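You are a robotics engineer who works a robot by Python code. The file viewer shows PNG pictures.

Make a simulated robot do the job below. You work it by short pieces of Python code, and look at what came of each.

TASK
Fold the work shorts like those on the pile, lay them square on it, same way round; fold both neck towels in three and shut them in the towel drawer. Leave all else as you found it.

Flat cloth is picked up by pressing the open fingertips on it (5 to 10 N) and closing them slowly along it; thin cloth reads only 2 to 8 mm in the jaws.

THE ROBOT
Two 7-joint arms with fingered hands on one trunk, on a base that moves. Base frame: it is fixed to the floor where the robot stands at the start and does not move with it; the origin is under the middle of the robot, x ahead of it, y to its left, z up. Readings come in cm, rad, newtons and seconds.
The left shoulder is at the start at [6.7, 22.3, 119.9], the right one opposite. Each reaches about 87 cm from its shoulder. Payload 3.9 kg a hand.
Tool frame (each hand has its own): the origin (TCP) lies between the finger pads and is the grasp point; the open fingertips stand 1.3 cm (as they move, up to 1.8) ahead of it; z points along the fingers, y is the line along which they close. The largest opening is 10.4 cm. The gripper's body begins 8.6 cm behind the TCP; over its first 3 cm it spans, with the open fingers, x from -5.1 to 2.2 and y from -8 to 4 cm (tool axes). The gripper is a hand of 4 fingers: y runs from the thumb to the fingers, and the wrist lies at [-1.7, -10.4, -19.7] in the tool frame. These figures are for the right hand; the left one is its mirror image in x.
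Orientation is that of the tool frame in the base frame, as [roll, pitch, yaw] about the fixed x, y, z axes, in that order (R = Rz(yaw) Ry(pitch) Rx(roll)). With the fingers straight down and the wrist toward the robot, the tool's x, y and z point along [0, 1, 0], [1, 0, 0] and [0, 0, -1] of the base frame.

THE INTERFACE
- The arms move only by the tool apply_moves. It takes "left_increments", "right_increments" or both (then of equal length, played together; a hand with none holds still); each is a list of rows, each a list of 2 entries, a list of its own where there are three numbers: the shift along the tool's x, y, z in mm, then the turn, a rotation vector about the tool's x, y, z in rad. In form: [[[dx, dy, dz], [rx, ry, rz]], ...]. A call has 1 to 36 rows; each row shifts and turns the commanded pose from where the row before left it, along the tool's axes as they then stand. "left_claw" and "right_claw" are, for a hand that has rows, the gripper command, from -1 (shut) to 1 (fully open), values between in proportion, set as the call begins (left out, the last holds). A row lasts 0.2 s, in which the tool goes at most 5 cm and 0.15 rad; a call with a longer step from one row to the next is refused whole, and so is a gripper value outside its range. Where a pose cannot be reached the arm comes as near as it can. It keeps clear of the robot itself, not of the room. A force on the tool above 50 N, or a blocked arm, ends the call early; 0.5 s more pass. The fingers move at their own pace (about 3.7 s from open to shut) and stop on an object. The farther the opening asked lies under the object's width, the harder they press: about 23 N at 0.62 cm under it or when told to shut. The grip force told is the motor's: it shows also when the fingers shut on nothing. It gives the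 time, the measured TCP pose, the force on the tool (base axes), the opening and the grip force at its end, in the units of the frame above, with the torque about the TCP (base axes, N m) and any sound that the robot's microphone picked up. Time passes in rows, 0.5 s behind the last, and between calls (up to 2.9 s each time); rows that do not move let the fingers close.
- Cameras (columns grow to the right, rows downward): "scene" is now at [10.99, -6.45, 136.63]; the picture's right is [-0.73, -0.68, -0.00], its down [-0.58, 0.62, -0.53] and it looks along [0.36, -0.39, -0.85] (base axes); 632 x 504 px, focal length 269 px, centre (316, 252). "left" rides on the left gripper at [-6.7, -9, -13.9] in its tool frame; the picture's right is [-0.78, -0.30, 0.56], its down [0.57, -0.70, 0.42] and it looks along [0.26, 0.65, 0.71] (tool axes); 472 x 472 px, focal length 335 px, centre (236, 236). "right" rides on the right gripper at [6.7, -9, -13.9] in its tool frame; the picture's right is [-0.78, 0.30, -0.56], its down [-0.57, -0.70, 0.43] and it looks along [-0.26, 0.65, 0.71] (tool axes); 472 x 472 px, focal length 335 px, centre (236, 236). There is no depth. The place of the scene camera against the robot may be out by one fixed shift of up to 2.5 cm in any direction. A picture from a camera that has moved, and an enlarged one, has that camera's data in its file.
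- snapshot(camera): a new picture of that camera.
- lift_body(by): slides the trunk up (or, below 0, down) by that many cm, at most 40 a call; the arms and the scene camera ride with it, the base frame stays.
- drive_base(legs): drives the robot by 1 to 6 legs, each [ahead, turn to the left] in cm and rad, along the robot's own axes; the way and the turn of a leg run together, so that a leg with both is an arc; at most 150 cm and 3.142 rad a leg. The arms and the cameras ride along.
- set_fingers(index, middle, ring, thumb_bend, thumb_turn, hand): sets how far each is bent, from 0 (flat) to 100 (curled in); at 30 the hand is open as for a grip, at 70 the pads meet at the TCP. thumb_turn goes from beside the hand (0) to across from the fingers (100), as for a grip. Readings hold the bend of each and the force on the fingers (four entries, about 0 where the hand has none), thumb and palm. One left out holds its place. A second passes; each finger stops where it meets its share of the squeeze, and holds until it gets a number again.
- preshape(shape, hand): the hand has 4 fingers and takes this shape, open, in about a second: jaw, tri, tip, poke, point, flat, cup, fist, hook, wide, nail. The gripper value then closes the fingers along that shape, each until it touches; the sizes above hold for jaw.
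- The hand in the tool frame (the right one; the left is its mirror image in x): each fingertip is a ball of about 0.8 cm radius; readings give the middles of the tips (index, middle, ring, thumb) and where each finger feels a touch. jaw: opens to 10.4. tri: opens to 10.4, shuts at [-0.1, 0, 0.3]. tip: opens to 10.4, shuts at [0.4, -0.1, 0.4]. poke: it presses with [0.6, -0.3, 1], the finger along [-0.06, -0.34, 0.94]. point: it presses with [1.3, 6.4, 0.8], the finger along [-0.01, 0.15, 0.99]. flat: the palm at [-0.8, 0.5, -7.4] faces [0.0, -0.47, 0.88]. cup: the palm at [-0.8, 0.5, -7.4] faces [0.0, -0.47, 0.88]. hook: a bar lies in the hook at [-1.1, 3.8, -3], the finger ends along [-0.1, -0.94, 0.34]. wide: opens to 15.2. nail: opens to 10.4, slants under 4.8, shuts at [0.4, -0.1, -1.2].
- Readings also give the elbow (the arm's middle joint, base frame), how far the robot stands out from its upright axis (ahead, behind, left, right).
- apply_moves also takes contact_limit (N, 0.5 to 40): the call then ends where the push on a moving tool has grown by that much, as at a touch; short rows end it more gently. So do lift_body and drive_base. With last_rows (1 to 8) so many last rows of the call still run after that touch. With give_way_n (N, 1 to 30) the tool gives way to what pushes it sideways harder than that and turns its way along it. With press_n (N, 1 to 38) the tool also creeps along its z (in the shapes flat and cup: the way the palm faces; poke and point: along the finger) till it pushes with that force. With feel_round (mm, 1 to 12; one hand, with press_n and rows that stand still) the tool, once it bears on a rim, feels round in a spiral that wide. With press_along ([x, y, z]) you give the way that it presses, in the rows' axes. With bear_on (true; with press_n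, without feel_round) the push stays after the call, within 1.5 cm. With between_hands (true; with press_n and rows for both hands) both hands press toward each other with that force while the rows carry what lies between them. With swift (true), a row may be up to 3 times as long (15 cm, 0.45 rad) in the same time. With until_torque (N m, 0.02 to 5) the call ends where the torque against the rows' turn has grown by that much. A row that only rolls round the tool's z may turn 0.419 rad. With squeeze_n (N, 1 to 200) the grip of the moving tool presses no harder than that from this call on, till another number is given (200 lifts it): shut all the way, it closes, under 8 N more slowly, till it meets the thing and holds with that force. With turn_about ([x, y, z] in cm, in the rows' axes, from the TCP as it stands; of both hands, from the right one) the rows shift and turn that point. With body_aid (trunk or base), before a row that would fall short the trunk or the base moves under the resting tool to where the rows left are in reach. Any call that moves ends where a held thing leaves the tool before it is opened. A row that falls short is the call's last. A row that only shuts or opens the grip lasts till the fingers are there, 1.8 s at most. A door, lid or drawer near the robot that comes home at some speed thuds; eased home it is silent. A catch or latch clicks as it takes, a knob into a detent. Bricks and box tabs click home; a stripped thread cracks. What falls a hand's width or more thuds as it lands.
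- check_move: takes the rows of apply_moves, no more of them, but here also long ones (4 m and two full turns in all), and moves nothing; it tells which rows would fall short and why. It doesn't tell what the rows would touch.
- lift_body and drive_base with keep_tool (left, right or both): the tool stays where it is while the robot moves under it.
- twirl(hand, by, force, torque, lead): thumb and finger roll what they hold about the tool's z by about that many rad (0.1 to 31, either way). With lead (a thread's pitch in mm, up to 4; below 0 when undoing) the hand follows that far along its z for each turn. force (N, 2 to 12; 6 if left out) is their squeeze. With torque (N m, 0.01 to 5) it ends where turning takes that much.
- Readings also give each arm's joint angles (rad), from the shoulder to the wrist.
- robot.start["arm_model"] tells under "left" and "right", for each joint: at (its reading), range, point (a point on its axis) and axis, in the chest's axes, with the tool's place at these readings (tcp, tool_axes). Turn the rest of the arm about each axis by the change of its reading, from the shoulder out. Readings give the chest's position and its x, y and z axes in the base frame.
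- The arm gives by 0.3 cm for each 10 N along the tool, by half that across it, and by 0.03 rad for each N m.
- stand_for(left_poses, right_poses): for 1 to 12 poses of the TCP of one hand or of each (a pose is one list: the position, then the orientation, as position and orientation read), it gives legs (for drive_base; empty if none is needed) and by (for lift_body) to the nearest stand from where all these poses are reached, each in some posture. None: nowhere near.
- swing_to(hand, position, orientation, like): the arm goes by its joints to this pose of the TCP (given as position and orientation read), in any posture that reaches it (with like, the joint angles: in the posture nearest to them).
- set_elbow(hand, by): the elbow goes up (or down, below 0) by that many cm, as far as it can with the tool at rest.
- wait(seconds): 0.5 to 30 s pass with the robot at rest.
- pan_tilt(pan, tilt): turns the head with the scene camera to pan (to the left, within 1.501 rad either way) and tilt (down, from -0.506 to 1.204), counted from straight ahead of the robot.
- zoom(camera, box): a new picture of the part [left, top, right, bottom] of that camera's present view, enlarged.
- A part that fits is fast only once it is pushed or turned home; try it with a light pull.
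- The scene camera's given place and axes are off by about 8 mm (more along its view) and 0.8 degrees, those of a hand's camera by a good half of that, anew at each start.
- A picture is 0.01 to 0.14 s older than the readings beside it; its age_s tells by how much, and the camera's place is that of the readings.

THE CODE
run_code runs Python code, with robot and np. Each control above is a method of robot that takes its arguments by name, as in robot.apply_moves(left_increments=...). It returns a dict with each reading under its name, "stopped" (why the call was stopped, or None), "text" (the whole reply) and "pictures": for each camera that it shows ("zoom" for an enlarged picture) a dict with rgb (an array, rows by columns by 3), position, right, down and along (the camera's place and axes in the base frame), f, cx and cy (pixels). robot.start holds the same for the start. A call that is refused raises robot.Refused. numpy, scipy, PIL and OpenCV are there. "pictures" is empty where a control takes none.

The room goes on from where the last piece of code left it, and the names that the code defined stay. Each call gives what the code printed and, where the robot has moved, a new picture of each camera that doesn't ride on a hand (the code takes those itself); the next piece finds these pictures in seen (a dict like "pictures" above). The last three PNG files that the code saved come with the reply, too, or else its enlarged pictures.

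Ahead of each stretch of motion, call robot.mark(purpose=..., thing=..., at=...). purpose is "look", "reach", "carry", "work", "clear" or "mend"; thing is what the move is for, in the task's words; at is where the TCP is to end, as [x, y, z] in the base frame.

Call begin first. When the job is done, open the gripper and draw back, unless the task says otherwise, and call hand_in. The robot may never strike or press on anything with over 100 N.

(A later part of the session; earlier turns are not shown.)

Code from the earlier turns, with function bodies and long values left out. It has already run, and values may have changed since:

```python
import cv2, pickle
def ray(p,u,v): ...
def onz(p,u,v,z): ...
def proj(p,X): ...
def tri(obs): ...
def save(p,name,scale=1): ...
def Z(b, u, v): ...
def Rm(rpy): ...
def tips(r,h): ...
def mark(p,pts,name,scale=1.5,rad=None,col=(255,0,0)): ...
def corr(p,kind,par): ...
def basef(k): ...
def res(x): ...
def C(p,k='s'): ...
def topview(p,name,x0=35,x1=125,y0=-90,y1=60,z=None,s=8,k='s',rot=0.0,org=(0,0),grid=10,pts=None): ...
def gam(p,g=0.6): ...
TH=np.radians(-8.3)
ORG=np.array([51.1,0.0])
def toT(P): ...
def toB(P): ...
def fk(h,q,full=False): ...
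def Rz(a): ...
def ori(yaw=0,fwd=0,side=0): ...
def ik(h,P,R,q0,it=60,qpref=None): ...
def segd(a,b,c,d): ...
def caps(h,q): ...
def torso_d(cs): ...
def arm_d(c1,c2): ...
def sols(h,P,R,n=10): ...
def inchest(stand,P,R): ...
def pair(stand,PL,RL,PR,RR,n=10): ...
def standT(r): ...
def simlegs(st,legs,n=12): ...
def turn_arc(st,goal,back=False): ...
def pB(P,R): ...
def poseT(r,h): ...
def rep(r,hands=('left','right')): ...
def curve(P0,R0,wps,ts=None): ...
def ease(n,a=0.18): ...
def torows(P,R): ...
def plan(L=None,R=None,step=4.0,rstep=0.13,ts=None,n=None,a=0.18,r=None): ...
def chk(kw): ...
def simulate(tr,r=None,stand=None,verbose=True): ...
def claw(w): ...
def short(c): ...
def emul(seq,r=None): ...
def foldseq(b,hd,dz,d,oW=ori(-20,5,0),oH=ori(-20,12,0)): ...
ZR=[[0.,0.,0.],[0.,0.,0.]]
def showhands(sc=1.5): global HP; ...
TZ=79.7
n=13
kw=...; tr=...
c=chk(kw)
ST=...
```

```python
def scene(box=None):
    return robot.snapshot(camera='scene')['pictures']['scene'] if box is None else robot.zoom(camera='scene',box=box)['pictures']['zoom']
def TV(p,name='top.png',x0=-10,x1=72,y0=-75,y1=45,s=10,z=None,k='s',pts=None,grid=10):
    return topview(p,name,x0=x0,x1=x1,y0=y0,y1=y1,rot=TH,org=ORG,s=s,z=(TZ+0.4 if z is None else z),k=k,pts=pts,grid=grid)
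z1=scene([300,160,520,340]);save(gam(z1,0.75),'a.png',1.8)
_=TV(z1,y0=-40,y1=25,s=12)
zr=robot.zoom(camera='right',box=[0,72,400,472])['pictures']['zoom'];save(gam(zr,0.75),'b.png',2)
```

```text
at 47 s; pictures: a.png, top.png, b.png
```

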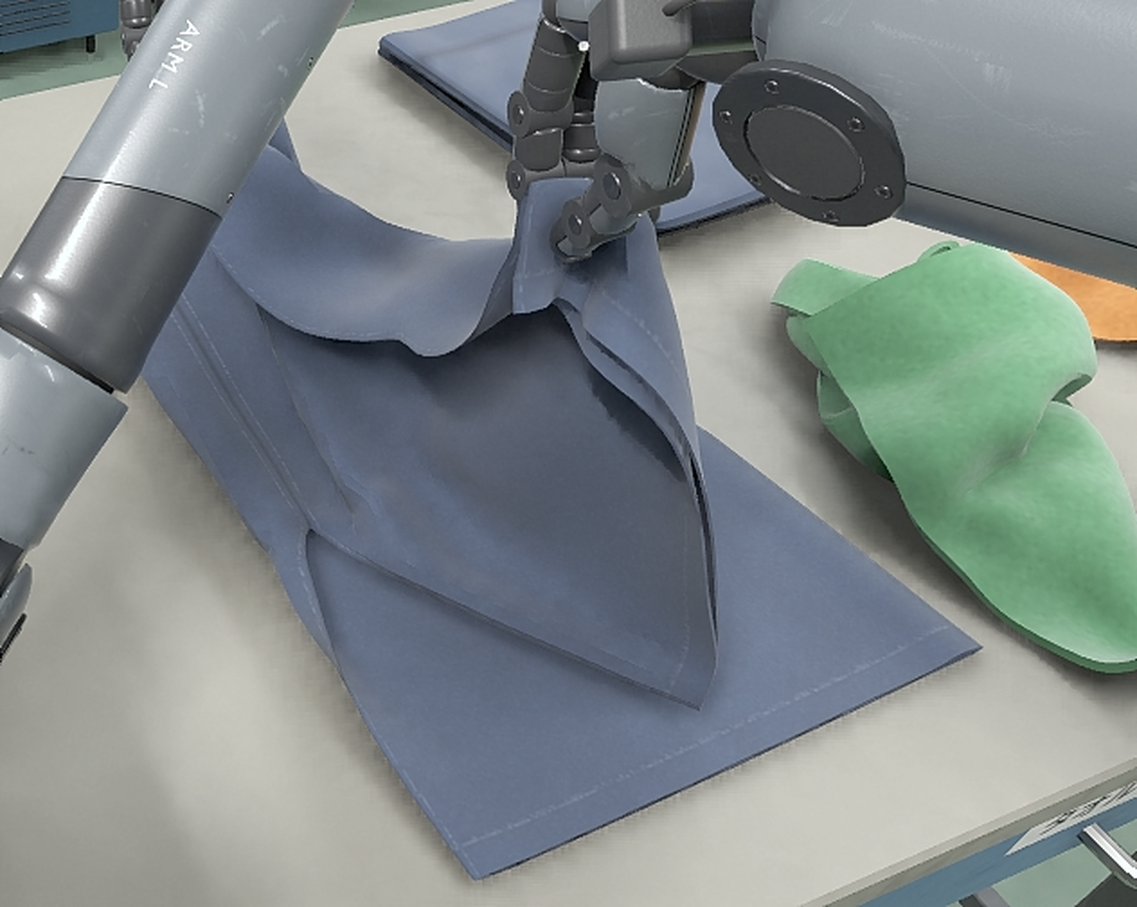

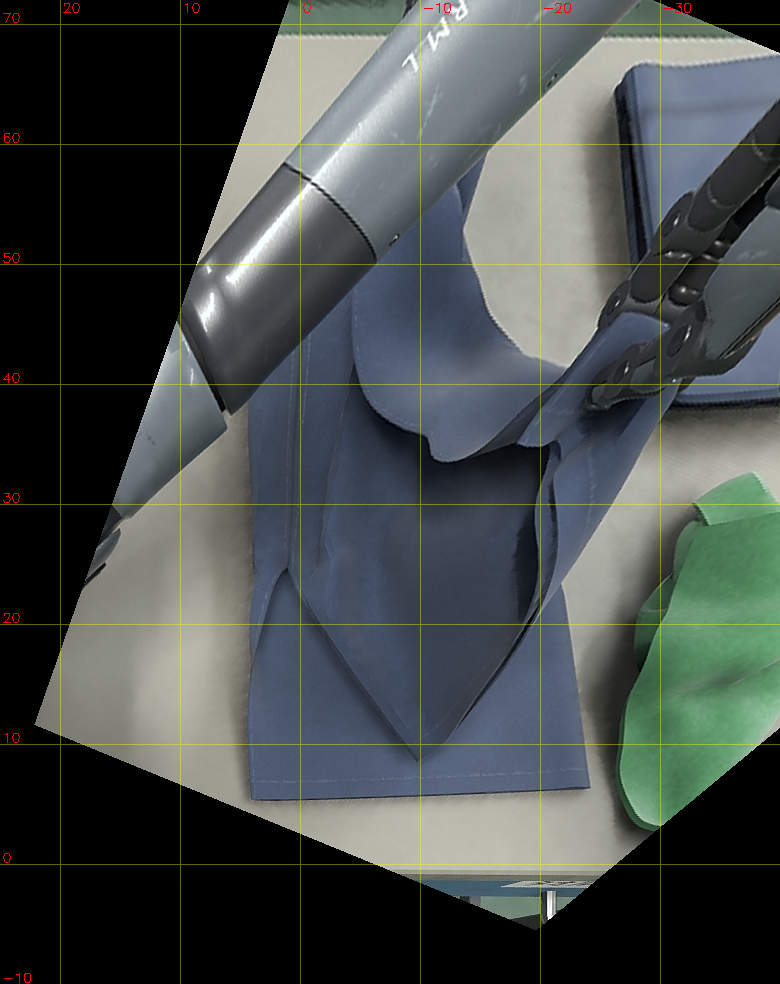

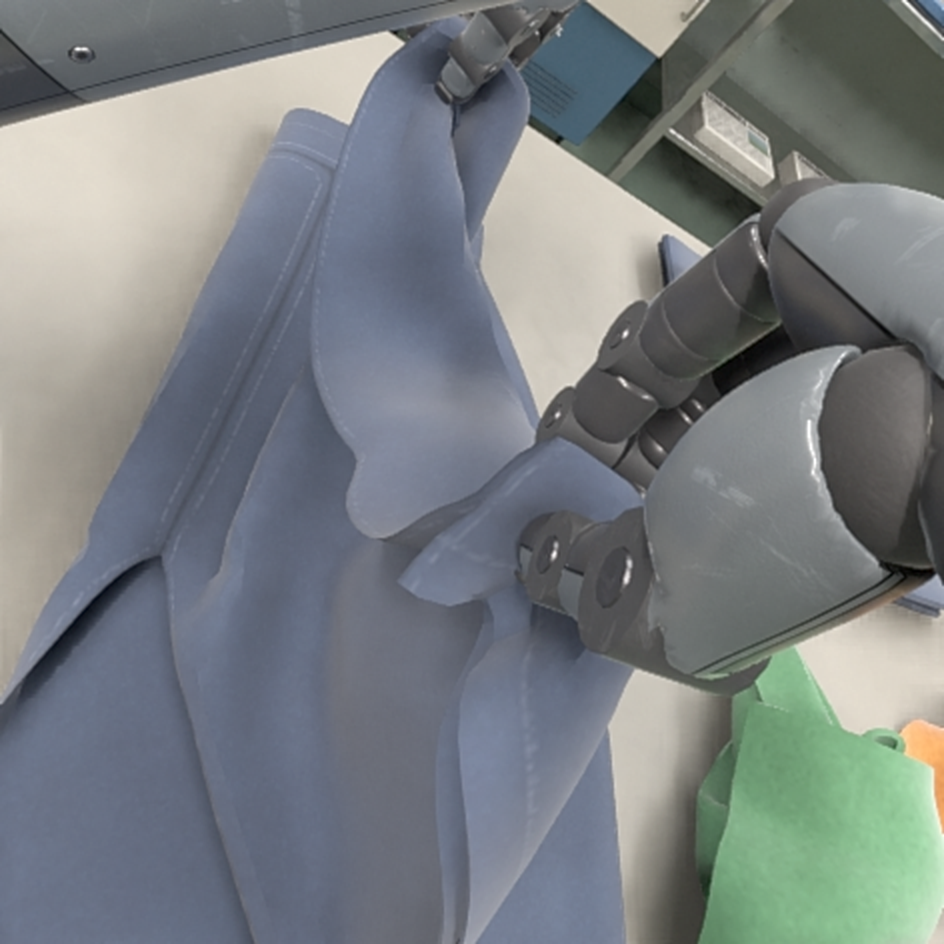

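```python
for tl_,tr_ in ((35,35),(45,30),(45,40)):
  for yl,yr in ((-5,-5),(0,-10)):
    kw,tr=plan(L=[([44.8,8,96],ori(yl,0,tl_*.8)),([44.7,2.5,91.5],ori(yl,0,tl_)),([44.6,-3.5,87],None)],
           R=[([14.5,10,106],ori(yr,3,tr_)),([14.6,-2,97],None),([14.8,-14.5,87.5],None)],ts=[0,.42,.7,1],n=34,a=0)
    print(tl_,tr_,yl,yr,' | '.join(l[:170] for l in robot.check_move(**kw)['text'].split('\n') if 'fingertips at' not in l));log,q=simulate(tr)
```

```text
35 35 -5 -5 right hand would fall short: row 32, 33, 34 (row 32: the arm is stretched; short by 1.4 cm and 0.0 rad; no clear posture reaches the last pose from here; it does with the
ik err 2.97 arm-arm 1.9 torso L,R 18.4 13.1 {'left': array([ 0.677,  0.475,  0.17 ,  0.977, -0.55 , -1.773,  0.662]), 'right': array([ 1.362, -0.208, -0.504,  0.444,  1.467, -1.217, -0.449])}
35 35 0 -10 right hand would fall short: row 33, 34 (row 33: the arm is stretched; short by 0.7 cm and 0.0 rad; the last pose is in reach with the trunk moved by -15.0 cm; with body_
ik err 1.58 arm-arm 1.4 torso L,R 17.9 14.7 {'left': array([ 0.748,  0.441,  0.256,  0.869, -0.651, -1.773,  0.705]), 'right': array([ 1.374, -0.175, -0.653,  0.454,  1.602, -1.137, -0.384])}
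45 30 -5 -5 right hand would fall short: row 33, 34 (row 33: the arm is stretched; short by 1.2 cm and 0.0 rad; no clear posture reaches the last pose from here; it does with the bas
ik err 1.93 arm-arm 1.4 torso L,R 18.4 13.1 {'left': array([ 0.772,  0.466,  0.134,  0.764, -0.649, -1.772,  0.629]), 'right': array([ 1.385, -0.179, -0.671,  0.474,  1.568, -1.157, -0.443])}
45 30 0 -10 right hand would fall short: row 34 (row 34: the arm is stretched; short by 0.6 cm and 0.0 rad; the last pose is in reach with the trunk moved by -5.0 cm; with body_aid t
ik err 0.69 arm-arm 1.0 torso L,R 18.0 13.9 {'left': array([ 0.862,  0.454,  0.212,  0.611, -0.726, -1.768,  0.695]), 'right': array([ 1.488, -0.248, -0.658,  0.261,  1.629, -1.114, -0.487])}
45 40 -5 -5 right hand would fall short: row 31, 32, 33, 34 (row 31: the arm is stretched; short by 1.4 cm and 0.0 rad; no clear posture reaches the last pose from here; it does with
ik err 3.99 arm-arm 1.3 torso L,R 18.4 13.2 {'left': array([ 0.772,  0.466,  0.134,  0.764, -0.649, -1.772,  0.629]), 'right': array([ 1.363, -0.209, -0.459,  0.408,  1.497, -1.246, -0.453])}
45 40 0 -10 right hand would fall short: row 32, 33, 34 (row 32: the arm is stretched; short by 0.6 cm and 0.0 rad; no clear posture reaches the last pose from here; it does with the
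ik err 2.56 arm-arm 1.0 torso L,R 18.0 14.7 {'left': array([ 0.862,  0.454,  0.212,  0.611, -0.726, -1.768,  0.695]), 'right': array([ 1.347, -0.186, -0.54 ,  0.443,  1.554, -1.182, -0.382])}
at 47 s; pictures: scene
```

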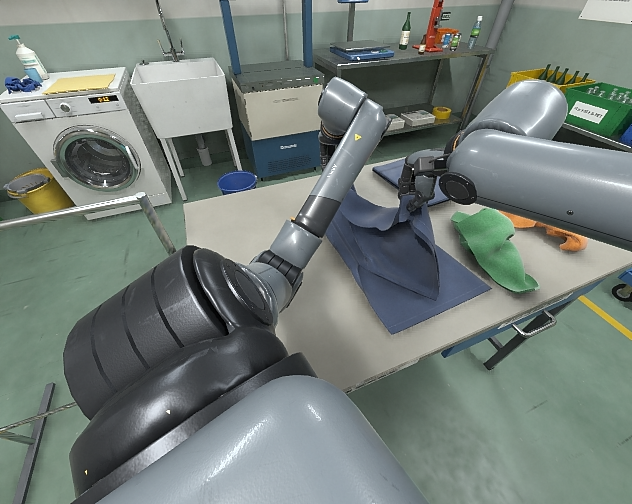

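```python
robot.mark(purpose='mend',thing='work shorts',at=list(map(float,toB([44.8,8,96]))))
kw,tr=plan(L=[([44.8,3,95.8],ori(-10,0,15)),([44.8,8,96],ori(-4,0,35))],
           R=[([16.8,2.5,104.5],ori(-11,5,14)),([14.5,10,106],ori(-10,5,32))],ts=[0,.5,1],step=1.6,rstep=0.08)
print(len(kw['left_increments']));c=chk(kw);simulate(tr)
if 'every row is in reach' in c['text']:
    ST=robot.apply_moves(**kw);rep(ST)
    showhands()
    z1=scene([280,130,520,340]);save(gam(z1,0.75),'a.png',1.8)
    _=TV(z1,y0=-40,y1=25,s=12)
```

```text
12
check: every row is in reach
left fingertips at the last pose, as now bent (base frame): [[97.0, 1.2, 95.3], [97.4, 2.6, 96.3], [97.1, 4.0, 97.7], [95.6, 2.0, 95.8]]
right fingertips at the last pose, as now bent (base frame): [[68.2, 8.5, 106.3], [67.9, 6.9, 105.2], [66.7, 5.3, 104.5], [66.5, 8.2, 106.1]]
ik err 0.03 arm-arm 1.8 torso L,R 18.3 15.9 {'left': array([ 0.48 ,  0.51 ,  0.373,  1.49 , -0.631, -1.962,  0.318]), 'right': array([ 1.689,  0.345, -1.239,  1.778,  1.643, -0.681,  0.815])}
t 50.0 stopped: None stand [-24.624  35.234 -76.134 113.84 ]
  left P [44.7   8.09 96.07] z [ 0.04  0.57 -0.82] y [ 1.   -0.07  0.  ] F [-2.1 -0.3 -0.6] w 0.0 gf 23.2 ff [0.0, 0.0, 0.0, 0.0, 0.1, 0.0]
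      q [0.44, 0.588, 0.298, 1.51, -0.51, -2.009, 0.386] elbow [17.4 22.8 94.1]
  right P [ 14.48  10.11 105.96] z [ 0.16  0.51 -0.85] y [ 0.98 -0.17  0.08] F [ 1.1 -1.5 -2. ] w 0.64 gf 22.9 ff [0.0, 0.0, 0.1, 0.1, 0.0, 0.1]
      q [1.688, 0.339, -1.234, 1.772, 1.641, -0.691, 0.813] elbow [-33.8  -5.8 119.7]
  > left joints allow a turn about the tool's z of: [1.047, -1.222]
  > right joints allow a turn about the tool's z of: [1.396, -1.396]
at 51 s; pictures: scene, hands.png, a.png, top.png
```

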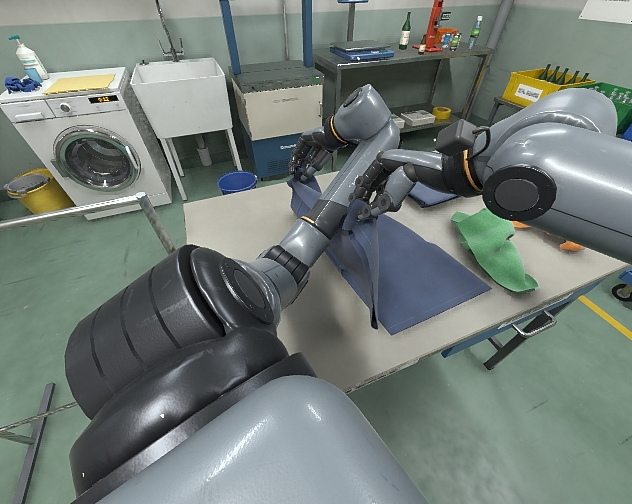

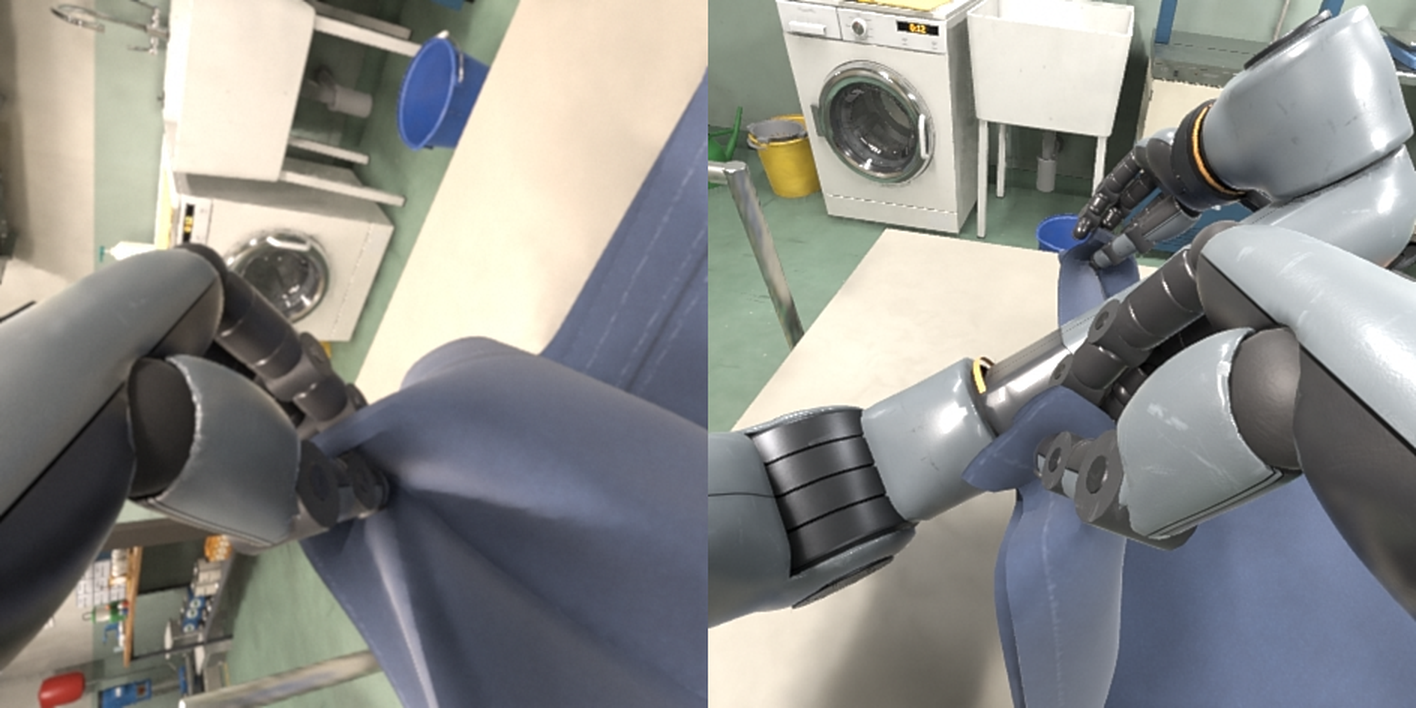

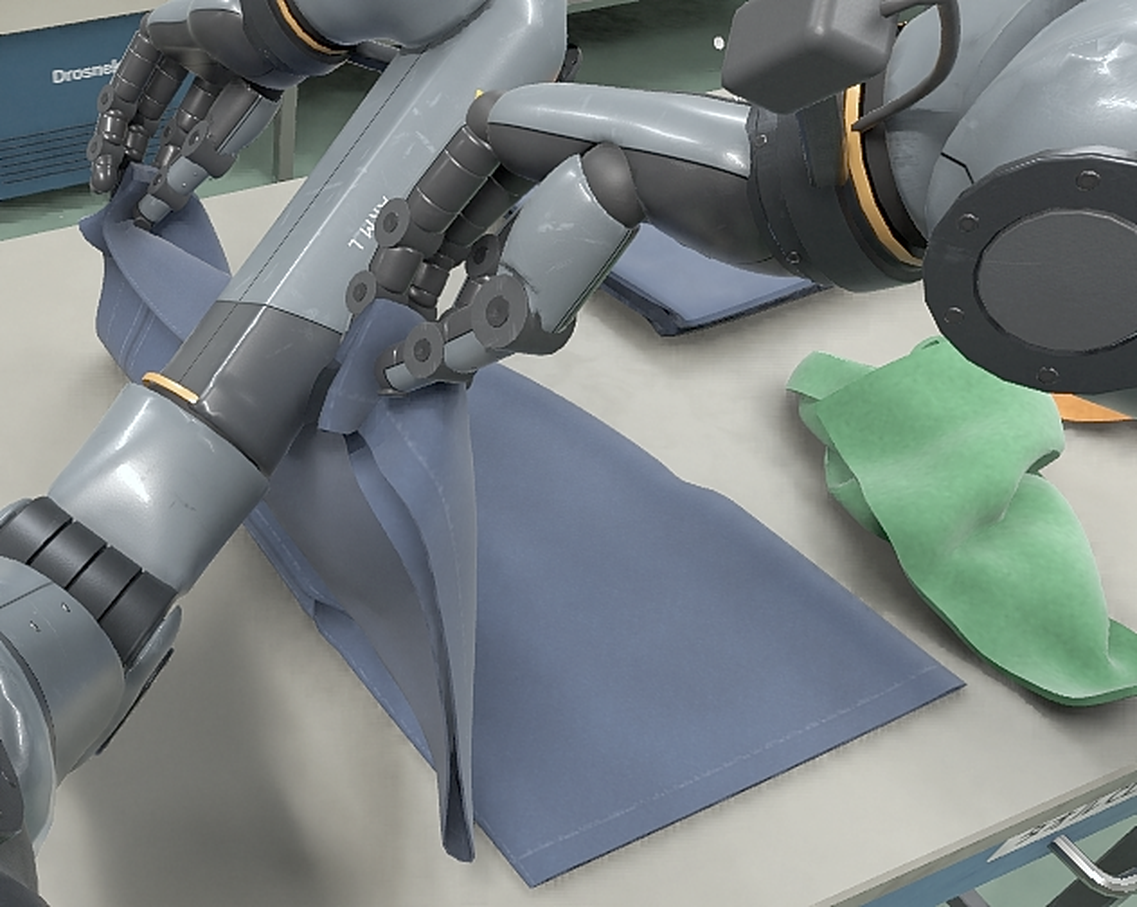

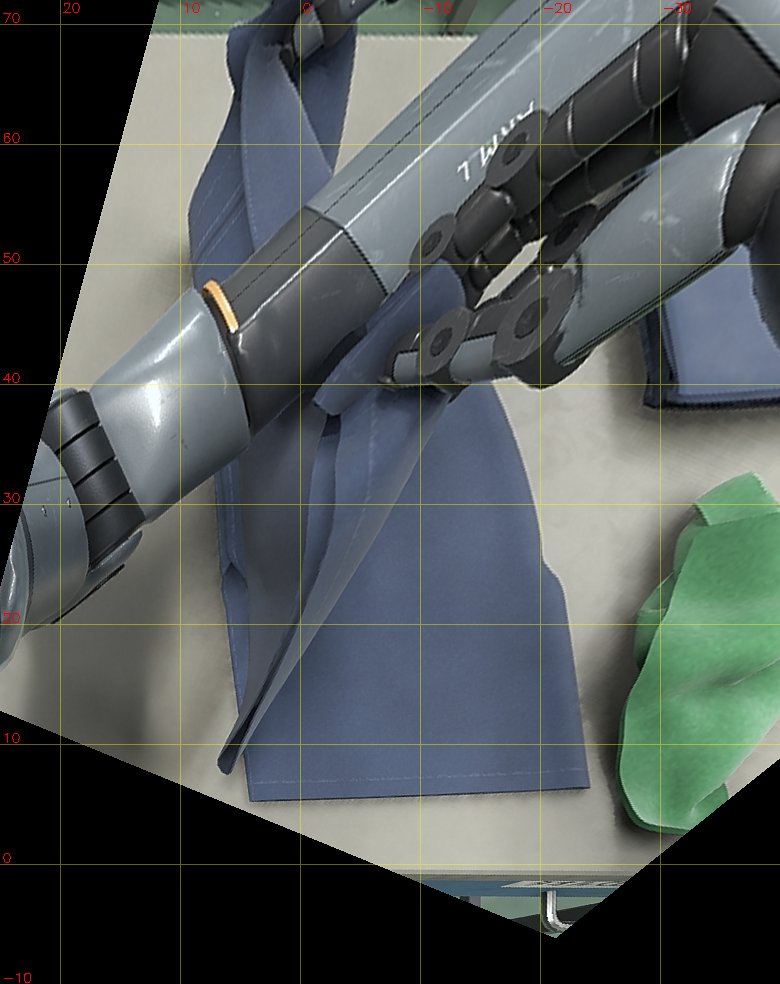

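```python
robot.mark(purpose='work',thing='work shorts',at=list(map(float,toB([44.6,-2,88]))))
kw,tr=plan(L=[([44.6,3.3,92.3],ori(-2,0,40)),([44.6,-2,88],ori(0,0,45))],
           R=[([14.8,0,97.3],ori(-10,6,32)),([15,-12,89],ori(-10,9,32))],ts=[0,.47,1],step=1.7,rstep=0.08)
print(len(kw['left_increments']));c=chk(kw);simulate(tr)
if 'every row is in reach' in c['text']:
    ST=robot.apply_moves(**kw);rep(ST)
    showhands()
    z1=scene([280,150,520,340]);save(gam(z1,0.75),'a.png',1.8)
    _=TV(z1,y0=-40,y1=25,s=12)
```

```text
19
check: every row is in reach
left fingertips at the last pose, as now bent (base frame): [[95.5, -8.5, 87.2], [95.8, -7.3, 88.5], [95.4, -6.2, 90.0], [94.0, -7.8, 87.8]]
right fingertips at the last pose, as now bent (base frame): [[65.6, -13.5, 89.4], [65.3, -15.0, 88.3], [64.1, -16.6, 87.7], [63.9, -13.7, 89.2]]
ik err 0.03 arm-arm 1.2 torso L,R 18.4 16.3 {'left': array([ 0.788,  0.481,  0.162,  0.75 , -0.661, -1.829,  0.653]), 'right': array([ 1.357,  0.037, -1.058,  0.819,  1.942, -0.908, -0.297])}
t 55.4 stopped: None stand [-24.65   35.271 -76.128 113.89 ]
  left P [44.67 -1.92 87.99] z [-0.    0.71 -0.71] y [ 1.  0. -0.] F [-0.4 -0.2 -0.4] w 0.0 gf 23.2 ff [0.0, 0.0, 0.1, 0.0, 0.0, 0.0]
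      q [0.817, 0.429, 0.302, 0.721, -0.812, -1.784, 0.623] elbow [13.5 12.5 99.2]
  right P [ 15.04 -11.87  89.09] z [ 0.23  0.5  -0.84] y [ 0.97 -0.17  0.16] F [-0.1  0.2 -0.3] w 0.56 gf 23.2 ff [0.1, 0.1, 0.0, 0.1, 0.0, 0.1]
      q [1.34, 0.035, -1.033, 0.831, 1.908, -0.913, -0.286] elbow [-29.3  -2.8 107.9]
  > left joints allow a turn about the tool's z of: [1.571, -0.349]
  > right joints allow a turn about the tool's z of: [1.571, -0.175]
at 55 s; pictures: scene, hands.png, a.png, top.png
```

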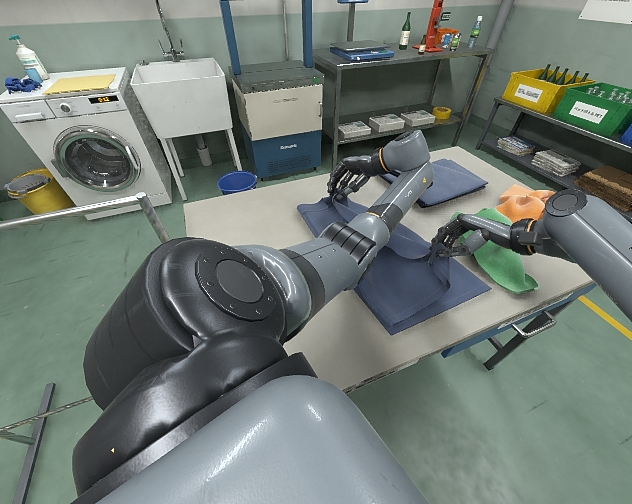

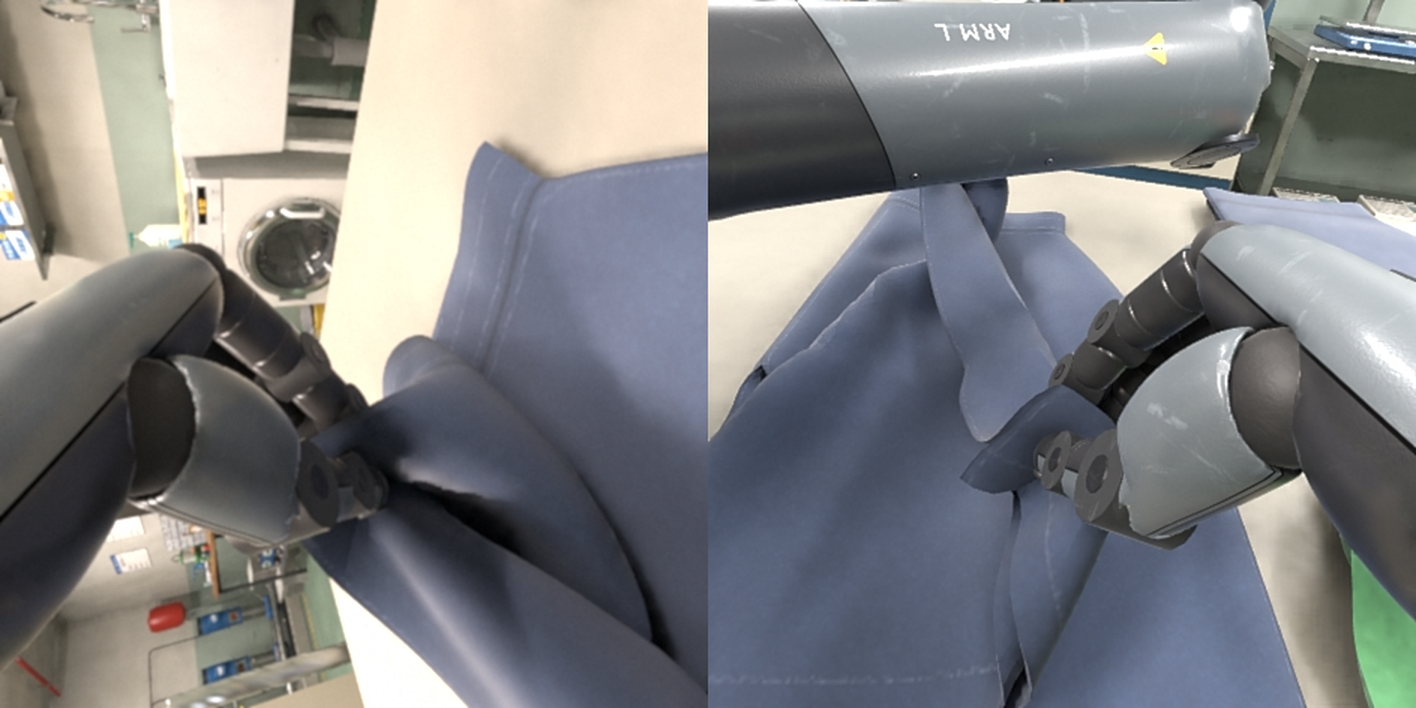

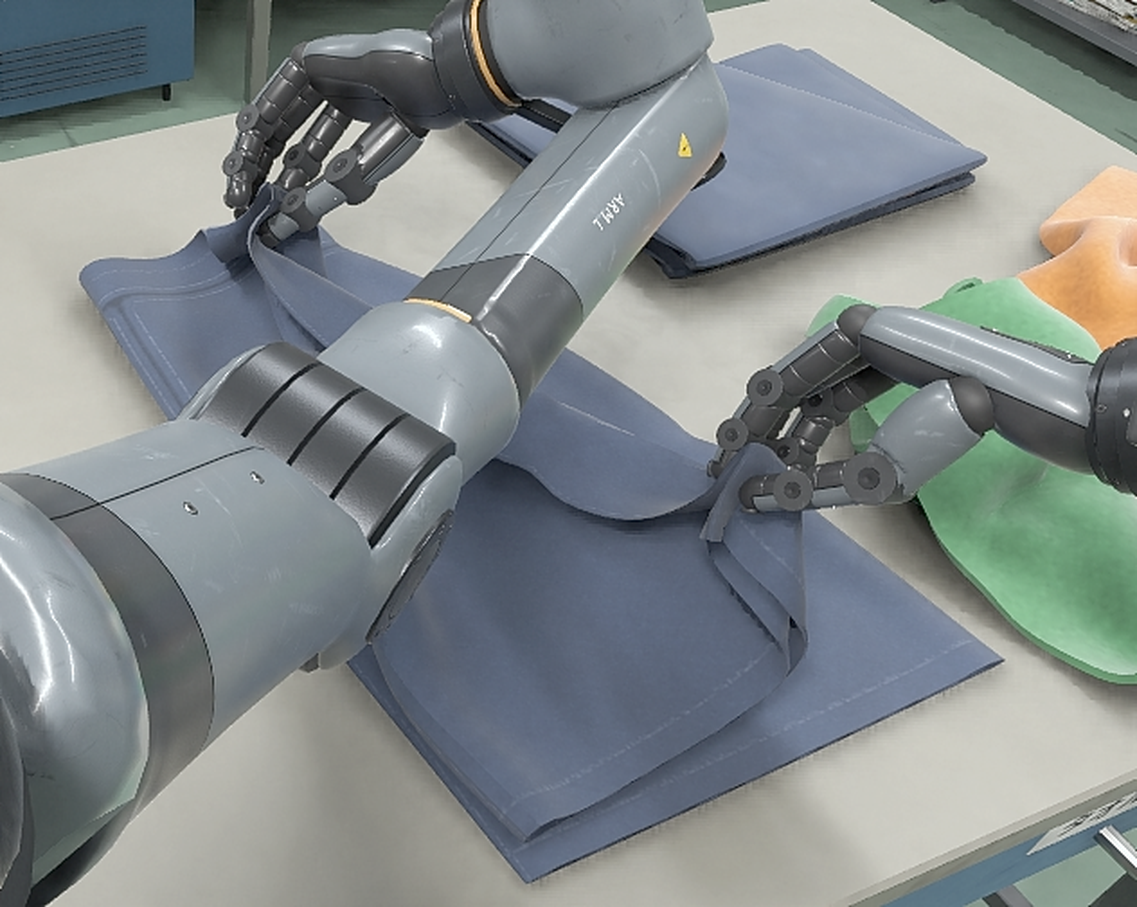

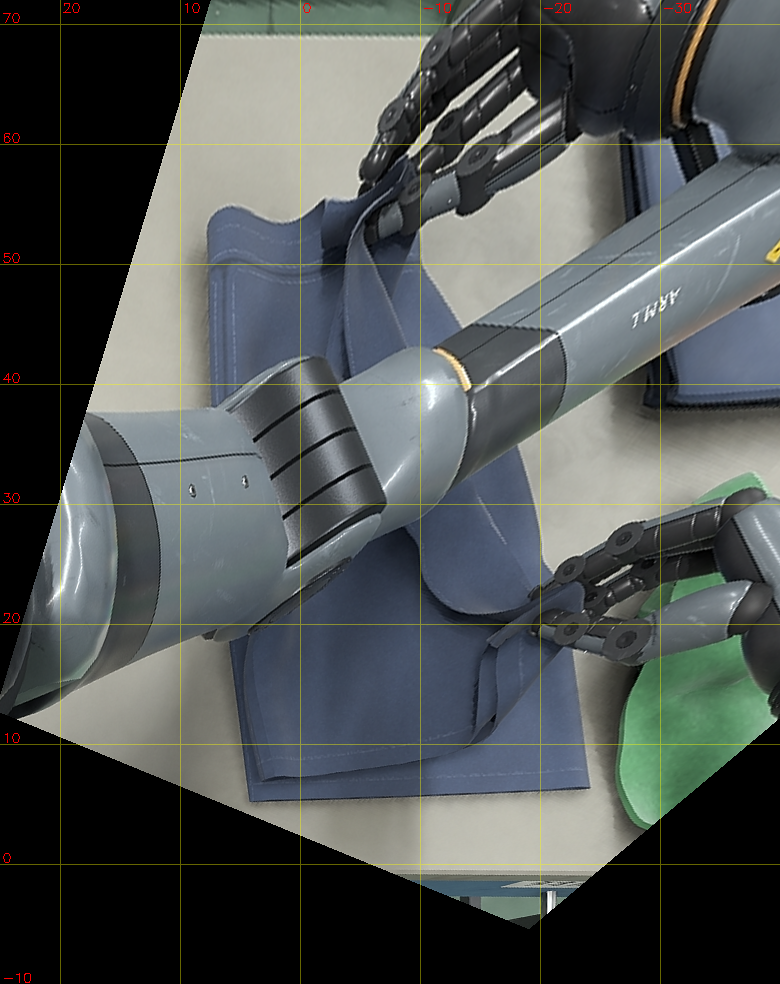

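```python
kw,tr=plan(L=[([45.2,-5,85.8],ori(0,0,42))],R=[([13.2,-16,86],ori(-12,10,32))],step=1.0,rstep=0.08)
print(len(kw['left_increments']));c=chk(kw);simulate(tr)
if 'every row is in reach' in c['text']:
    ST=robot.apply_moves(**kw);rep(ST)
    showhands()
    z1=scene([280,150,520,340]);save(gam(z1,0.75),'a.png',1.8)
    _=TV(z1,y0=-40,y1=25,s=12)
```

```text
7
check: every row is in reach
left fingertips at the last pose, as now bent (base frame): [[95.6, -11.7, 85.0], [95.9, -10.4, 86.2], [95.4, -9.3, 87.7], [94.1, -10.9, 85.6]]
right fingertips at the last pose, as now bent (base frame): [[63.2, -17.4, 86.3], [62.8, -18.9, 85.3], [61.6, -20.4, 84.5], [61.5, -17.5, 86.1]]
ik err 0.03 arm-arm 8.3 torso L,R 19.5 15.9 {'left': array([ 0.949,  0.449,  0.283,  0.448, -0.774, -1.667,  0.772]), 'right': array([ 1.362, -0.073, -0.919,  0.492,  1.94 , -0.991, -0.53 ])}
t 57.7 stopped: None stand [-24.651  35.281 -76.128 113.73 ]
  left P [45.04 -5.   85.77] z [-0.    0.67 -0.74] y [ 1.  0. -0.] F [-3.5 -1.1 -0.7] w 0.0 gf 23.1 ff [0.0, 0.1, 0.0, 0.1, 0.0, 0.1]
      q [0.953, 0.452, 0.269, 0.443, -0.761, -1.674, 0.768] elbow [ 13.6  10.2 102.6]
  right P [ 13.17 -15.94  86.01] z [ 0.25  0.49 -0.83] y [ 0.96 -0.2   0.17] F [2.9 1.7 0. ] w 0.54 gf 22.9 ff [0.1, 0.1, 0.0, 0.0, 0.0, 0.0]
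      q [1.389, -0.068, -0.986, 0.475, 2.03, -0.983, -0.548] elbow [-26.5  -1.2 108.6]
  > left joints allow a turn about the tool's z of: [1.396, -0.175]
  > right joints allow a turn about the tool's z of: [1.396, 0.0]
at 58 s; pictures: scene, hands.png, a.png, top.png
```

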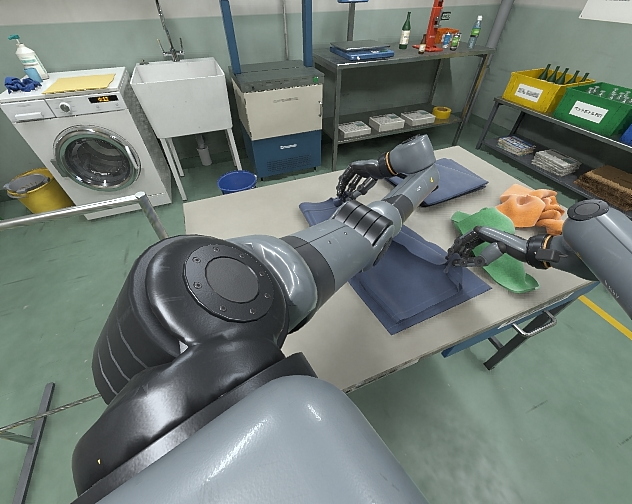

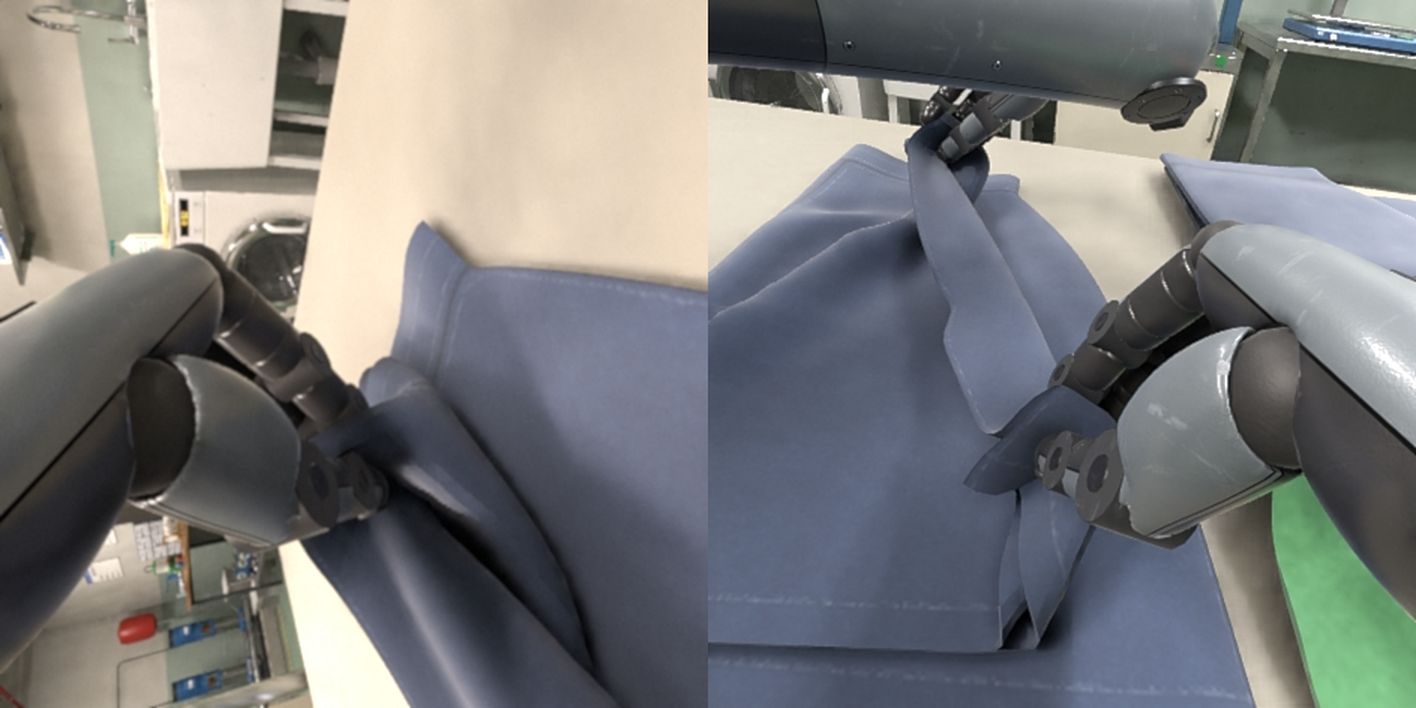

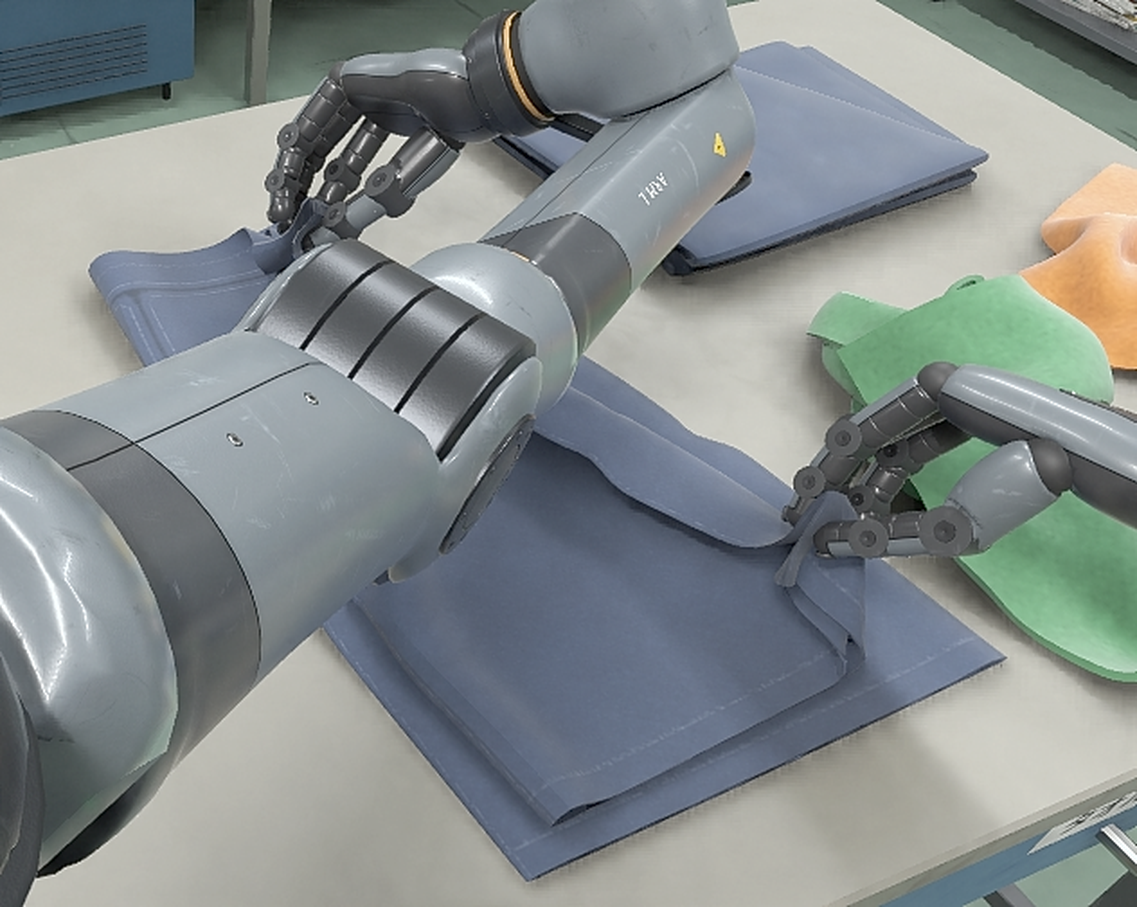

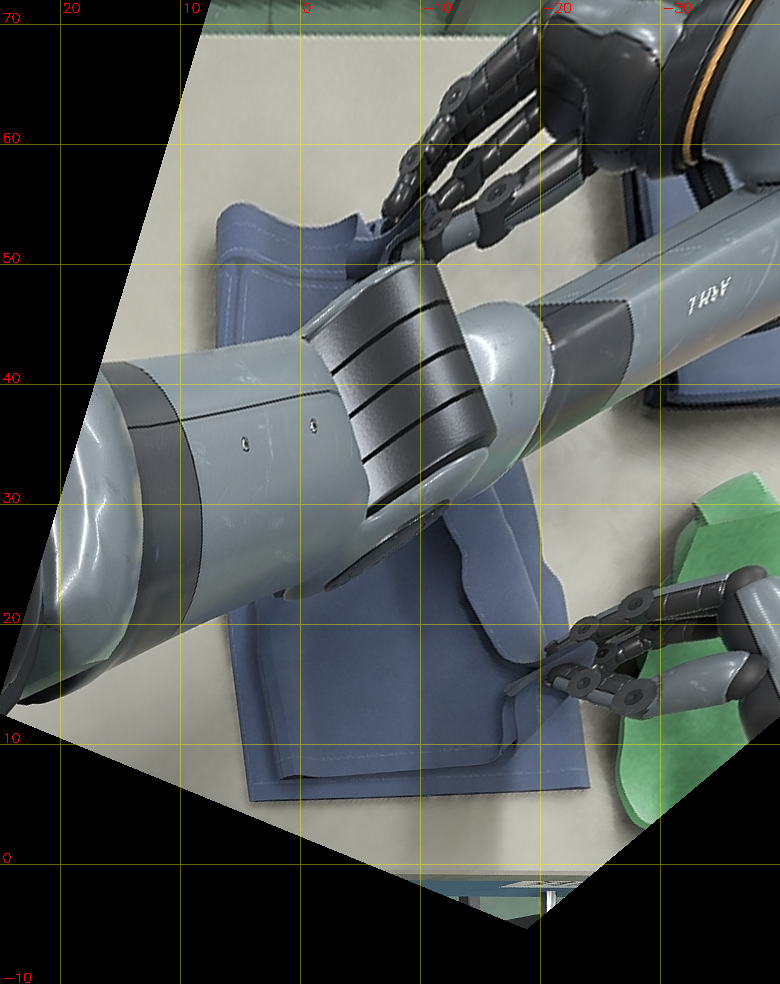

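```python
robot.mark(purpose='clear',thing='work shorts',at=list(map(float,toB([45,-5,87]))))
kw,tr=plan(L=[([45.0,-5,85.8],None),([45.0,-5,87],None)],R=[([13.2,-16,86],None),([13.2,-16,87],None)],ts=[0,.5,1],n=12,a=0)
ST=robot.apply_moves(**kw,left_claw=claw(8),right_claw=claw(8));rep(ST)
showhands()
z1=scene([280,150,520,340]);save(gam(z1,0.75),'a.png',1.8)
```

```text
t 61.4 stopped: None stand [-24.65   35.271 -76.134 113.8  ]
  left P [45.09 -4.98 87.02] z [-0.    0.67 -0.74] y [ 1. -0. -0.] F [-0.   0.1 -0.4] w 7.64 gf 0.1 ff [0.1, 0.0, 0.1, 0.0, 0.0, 0.0]
      q [0.949, 0.454, 0.271, 0.483, -0.766, -1.696, 0.738] elbow [ 13.6  10.3 102.6]
  right P [ 13.23 -16.12  87.  ] z [ 0.26  0.49 -0.84] y [ 0.96 -0.2   0.18] F [-0.4 -0.2  0.2] w 7.94 gf 0.1 ff [0.0, 0.0, 0.0, 0.0, 0.0, 0.0]
      q [1.395, -0.03, -1.03, 0.538, 2.063, -0.963, -0.517] elbow [-27.3  -1.9 109. ]
  > left joints allow a turn about the tool's z of: [1.396, -0.175]
  > right joints allow a turn about the tool's z of: [1.396, 0.0]
at 61 s; pictures: scene, hands.png, a.png
```

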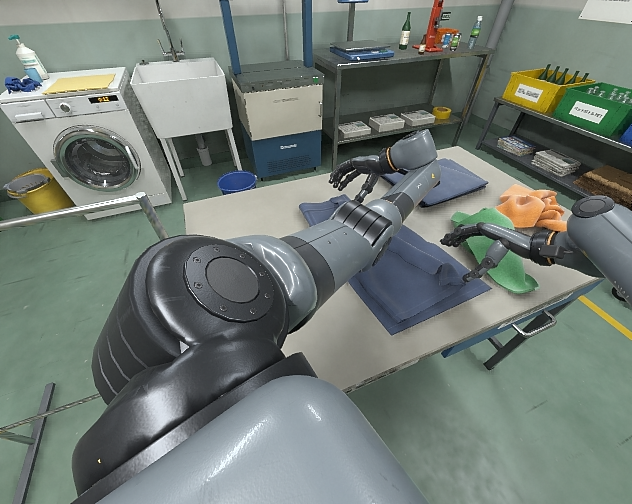

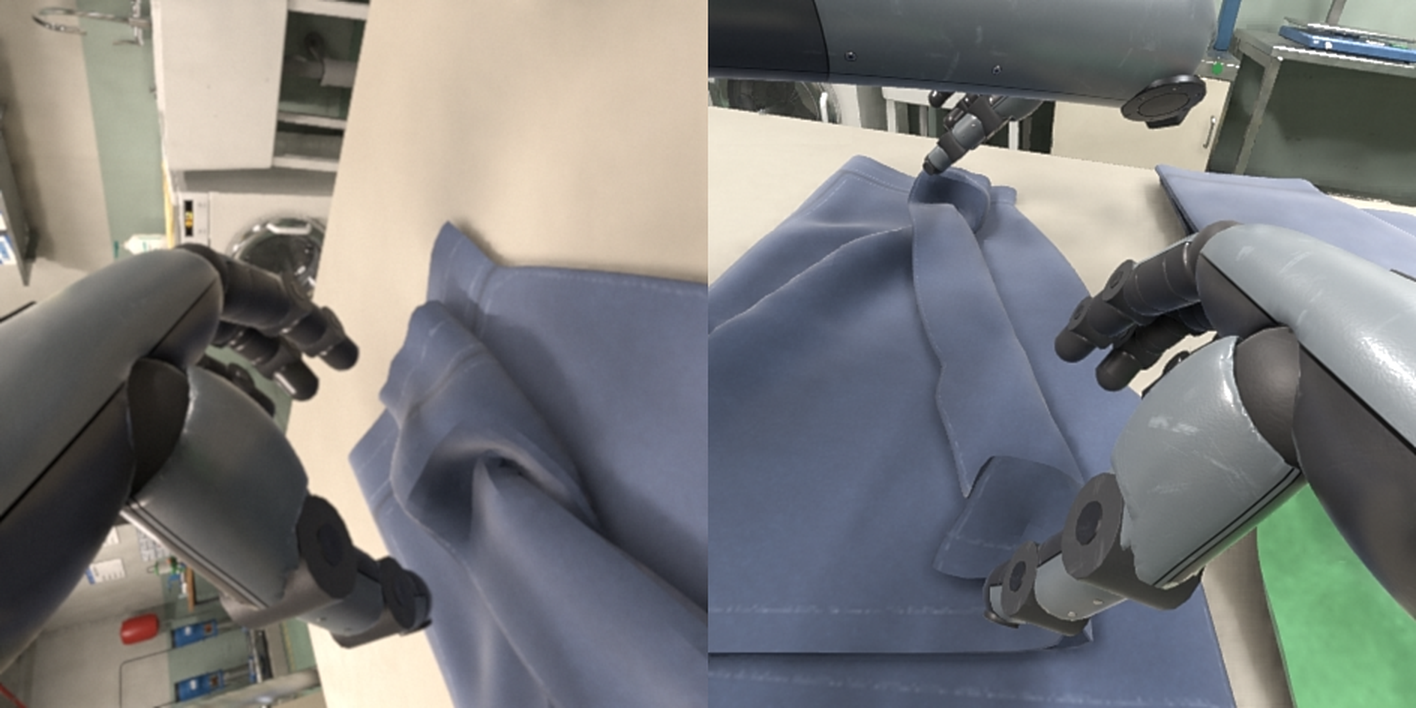

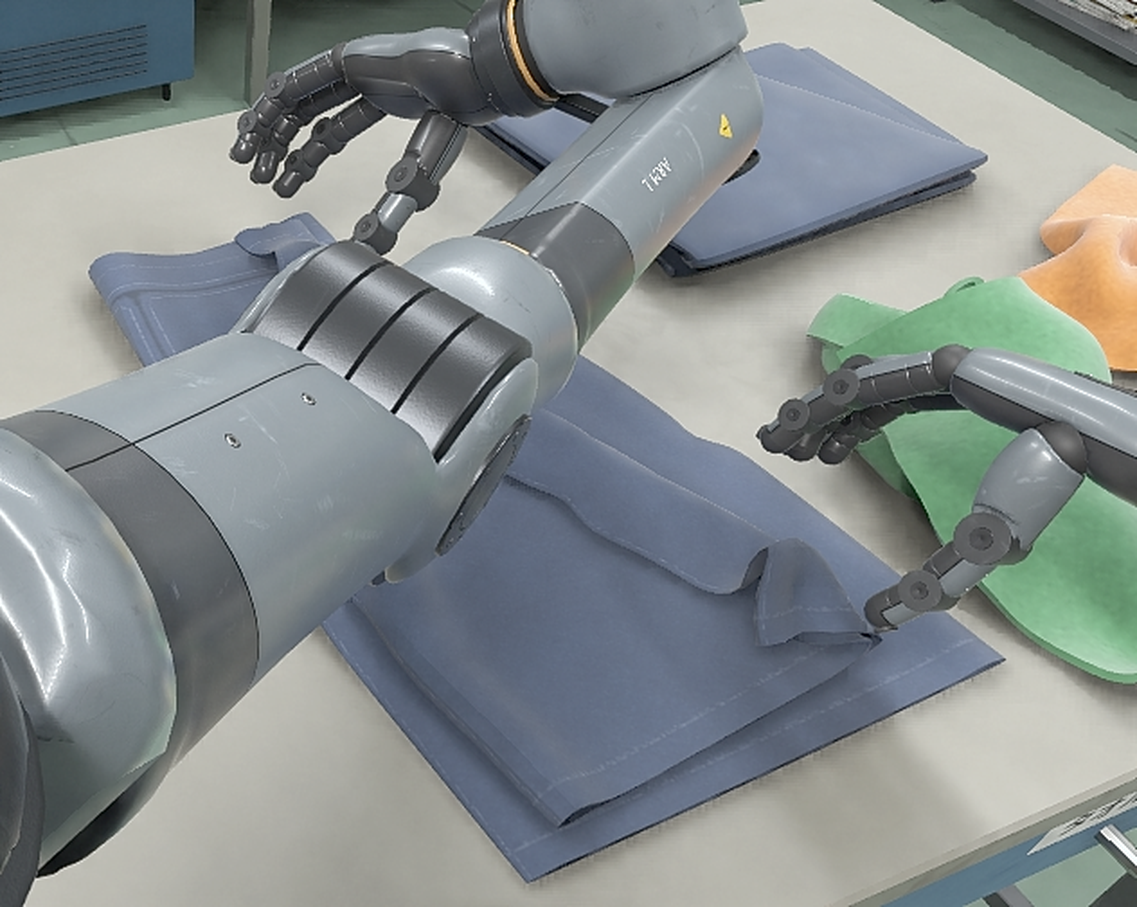

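```python
zA=scene([415,240,495,304]);zB=robot.zoom(camera='right',box=[110,250,270,410])['pictures']['zoom'];zC=robot.zoom(camera='left',box=[215,170,425,380])['pictures']['zoom'];zD=robot.zoom(camera='right',box=[110,90,220,200])['pictures']['zoom']
def row(ps,g=0.7,H=700):
    return np.hstack([cv2.resize(gam(p,g),(int(p['rgb'].shape[1]*H/p['rgb'].shape[0]),H),interpolation=cv2.INTER_CUBIC) for p in ps])
save(row([zA,zB]),'a.png');save(row([zC,zD]),'b.png')
```

```text
at 61 s; pictures: a.png, b.png
```

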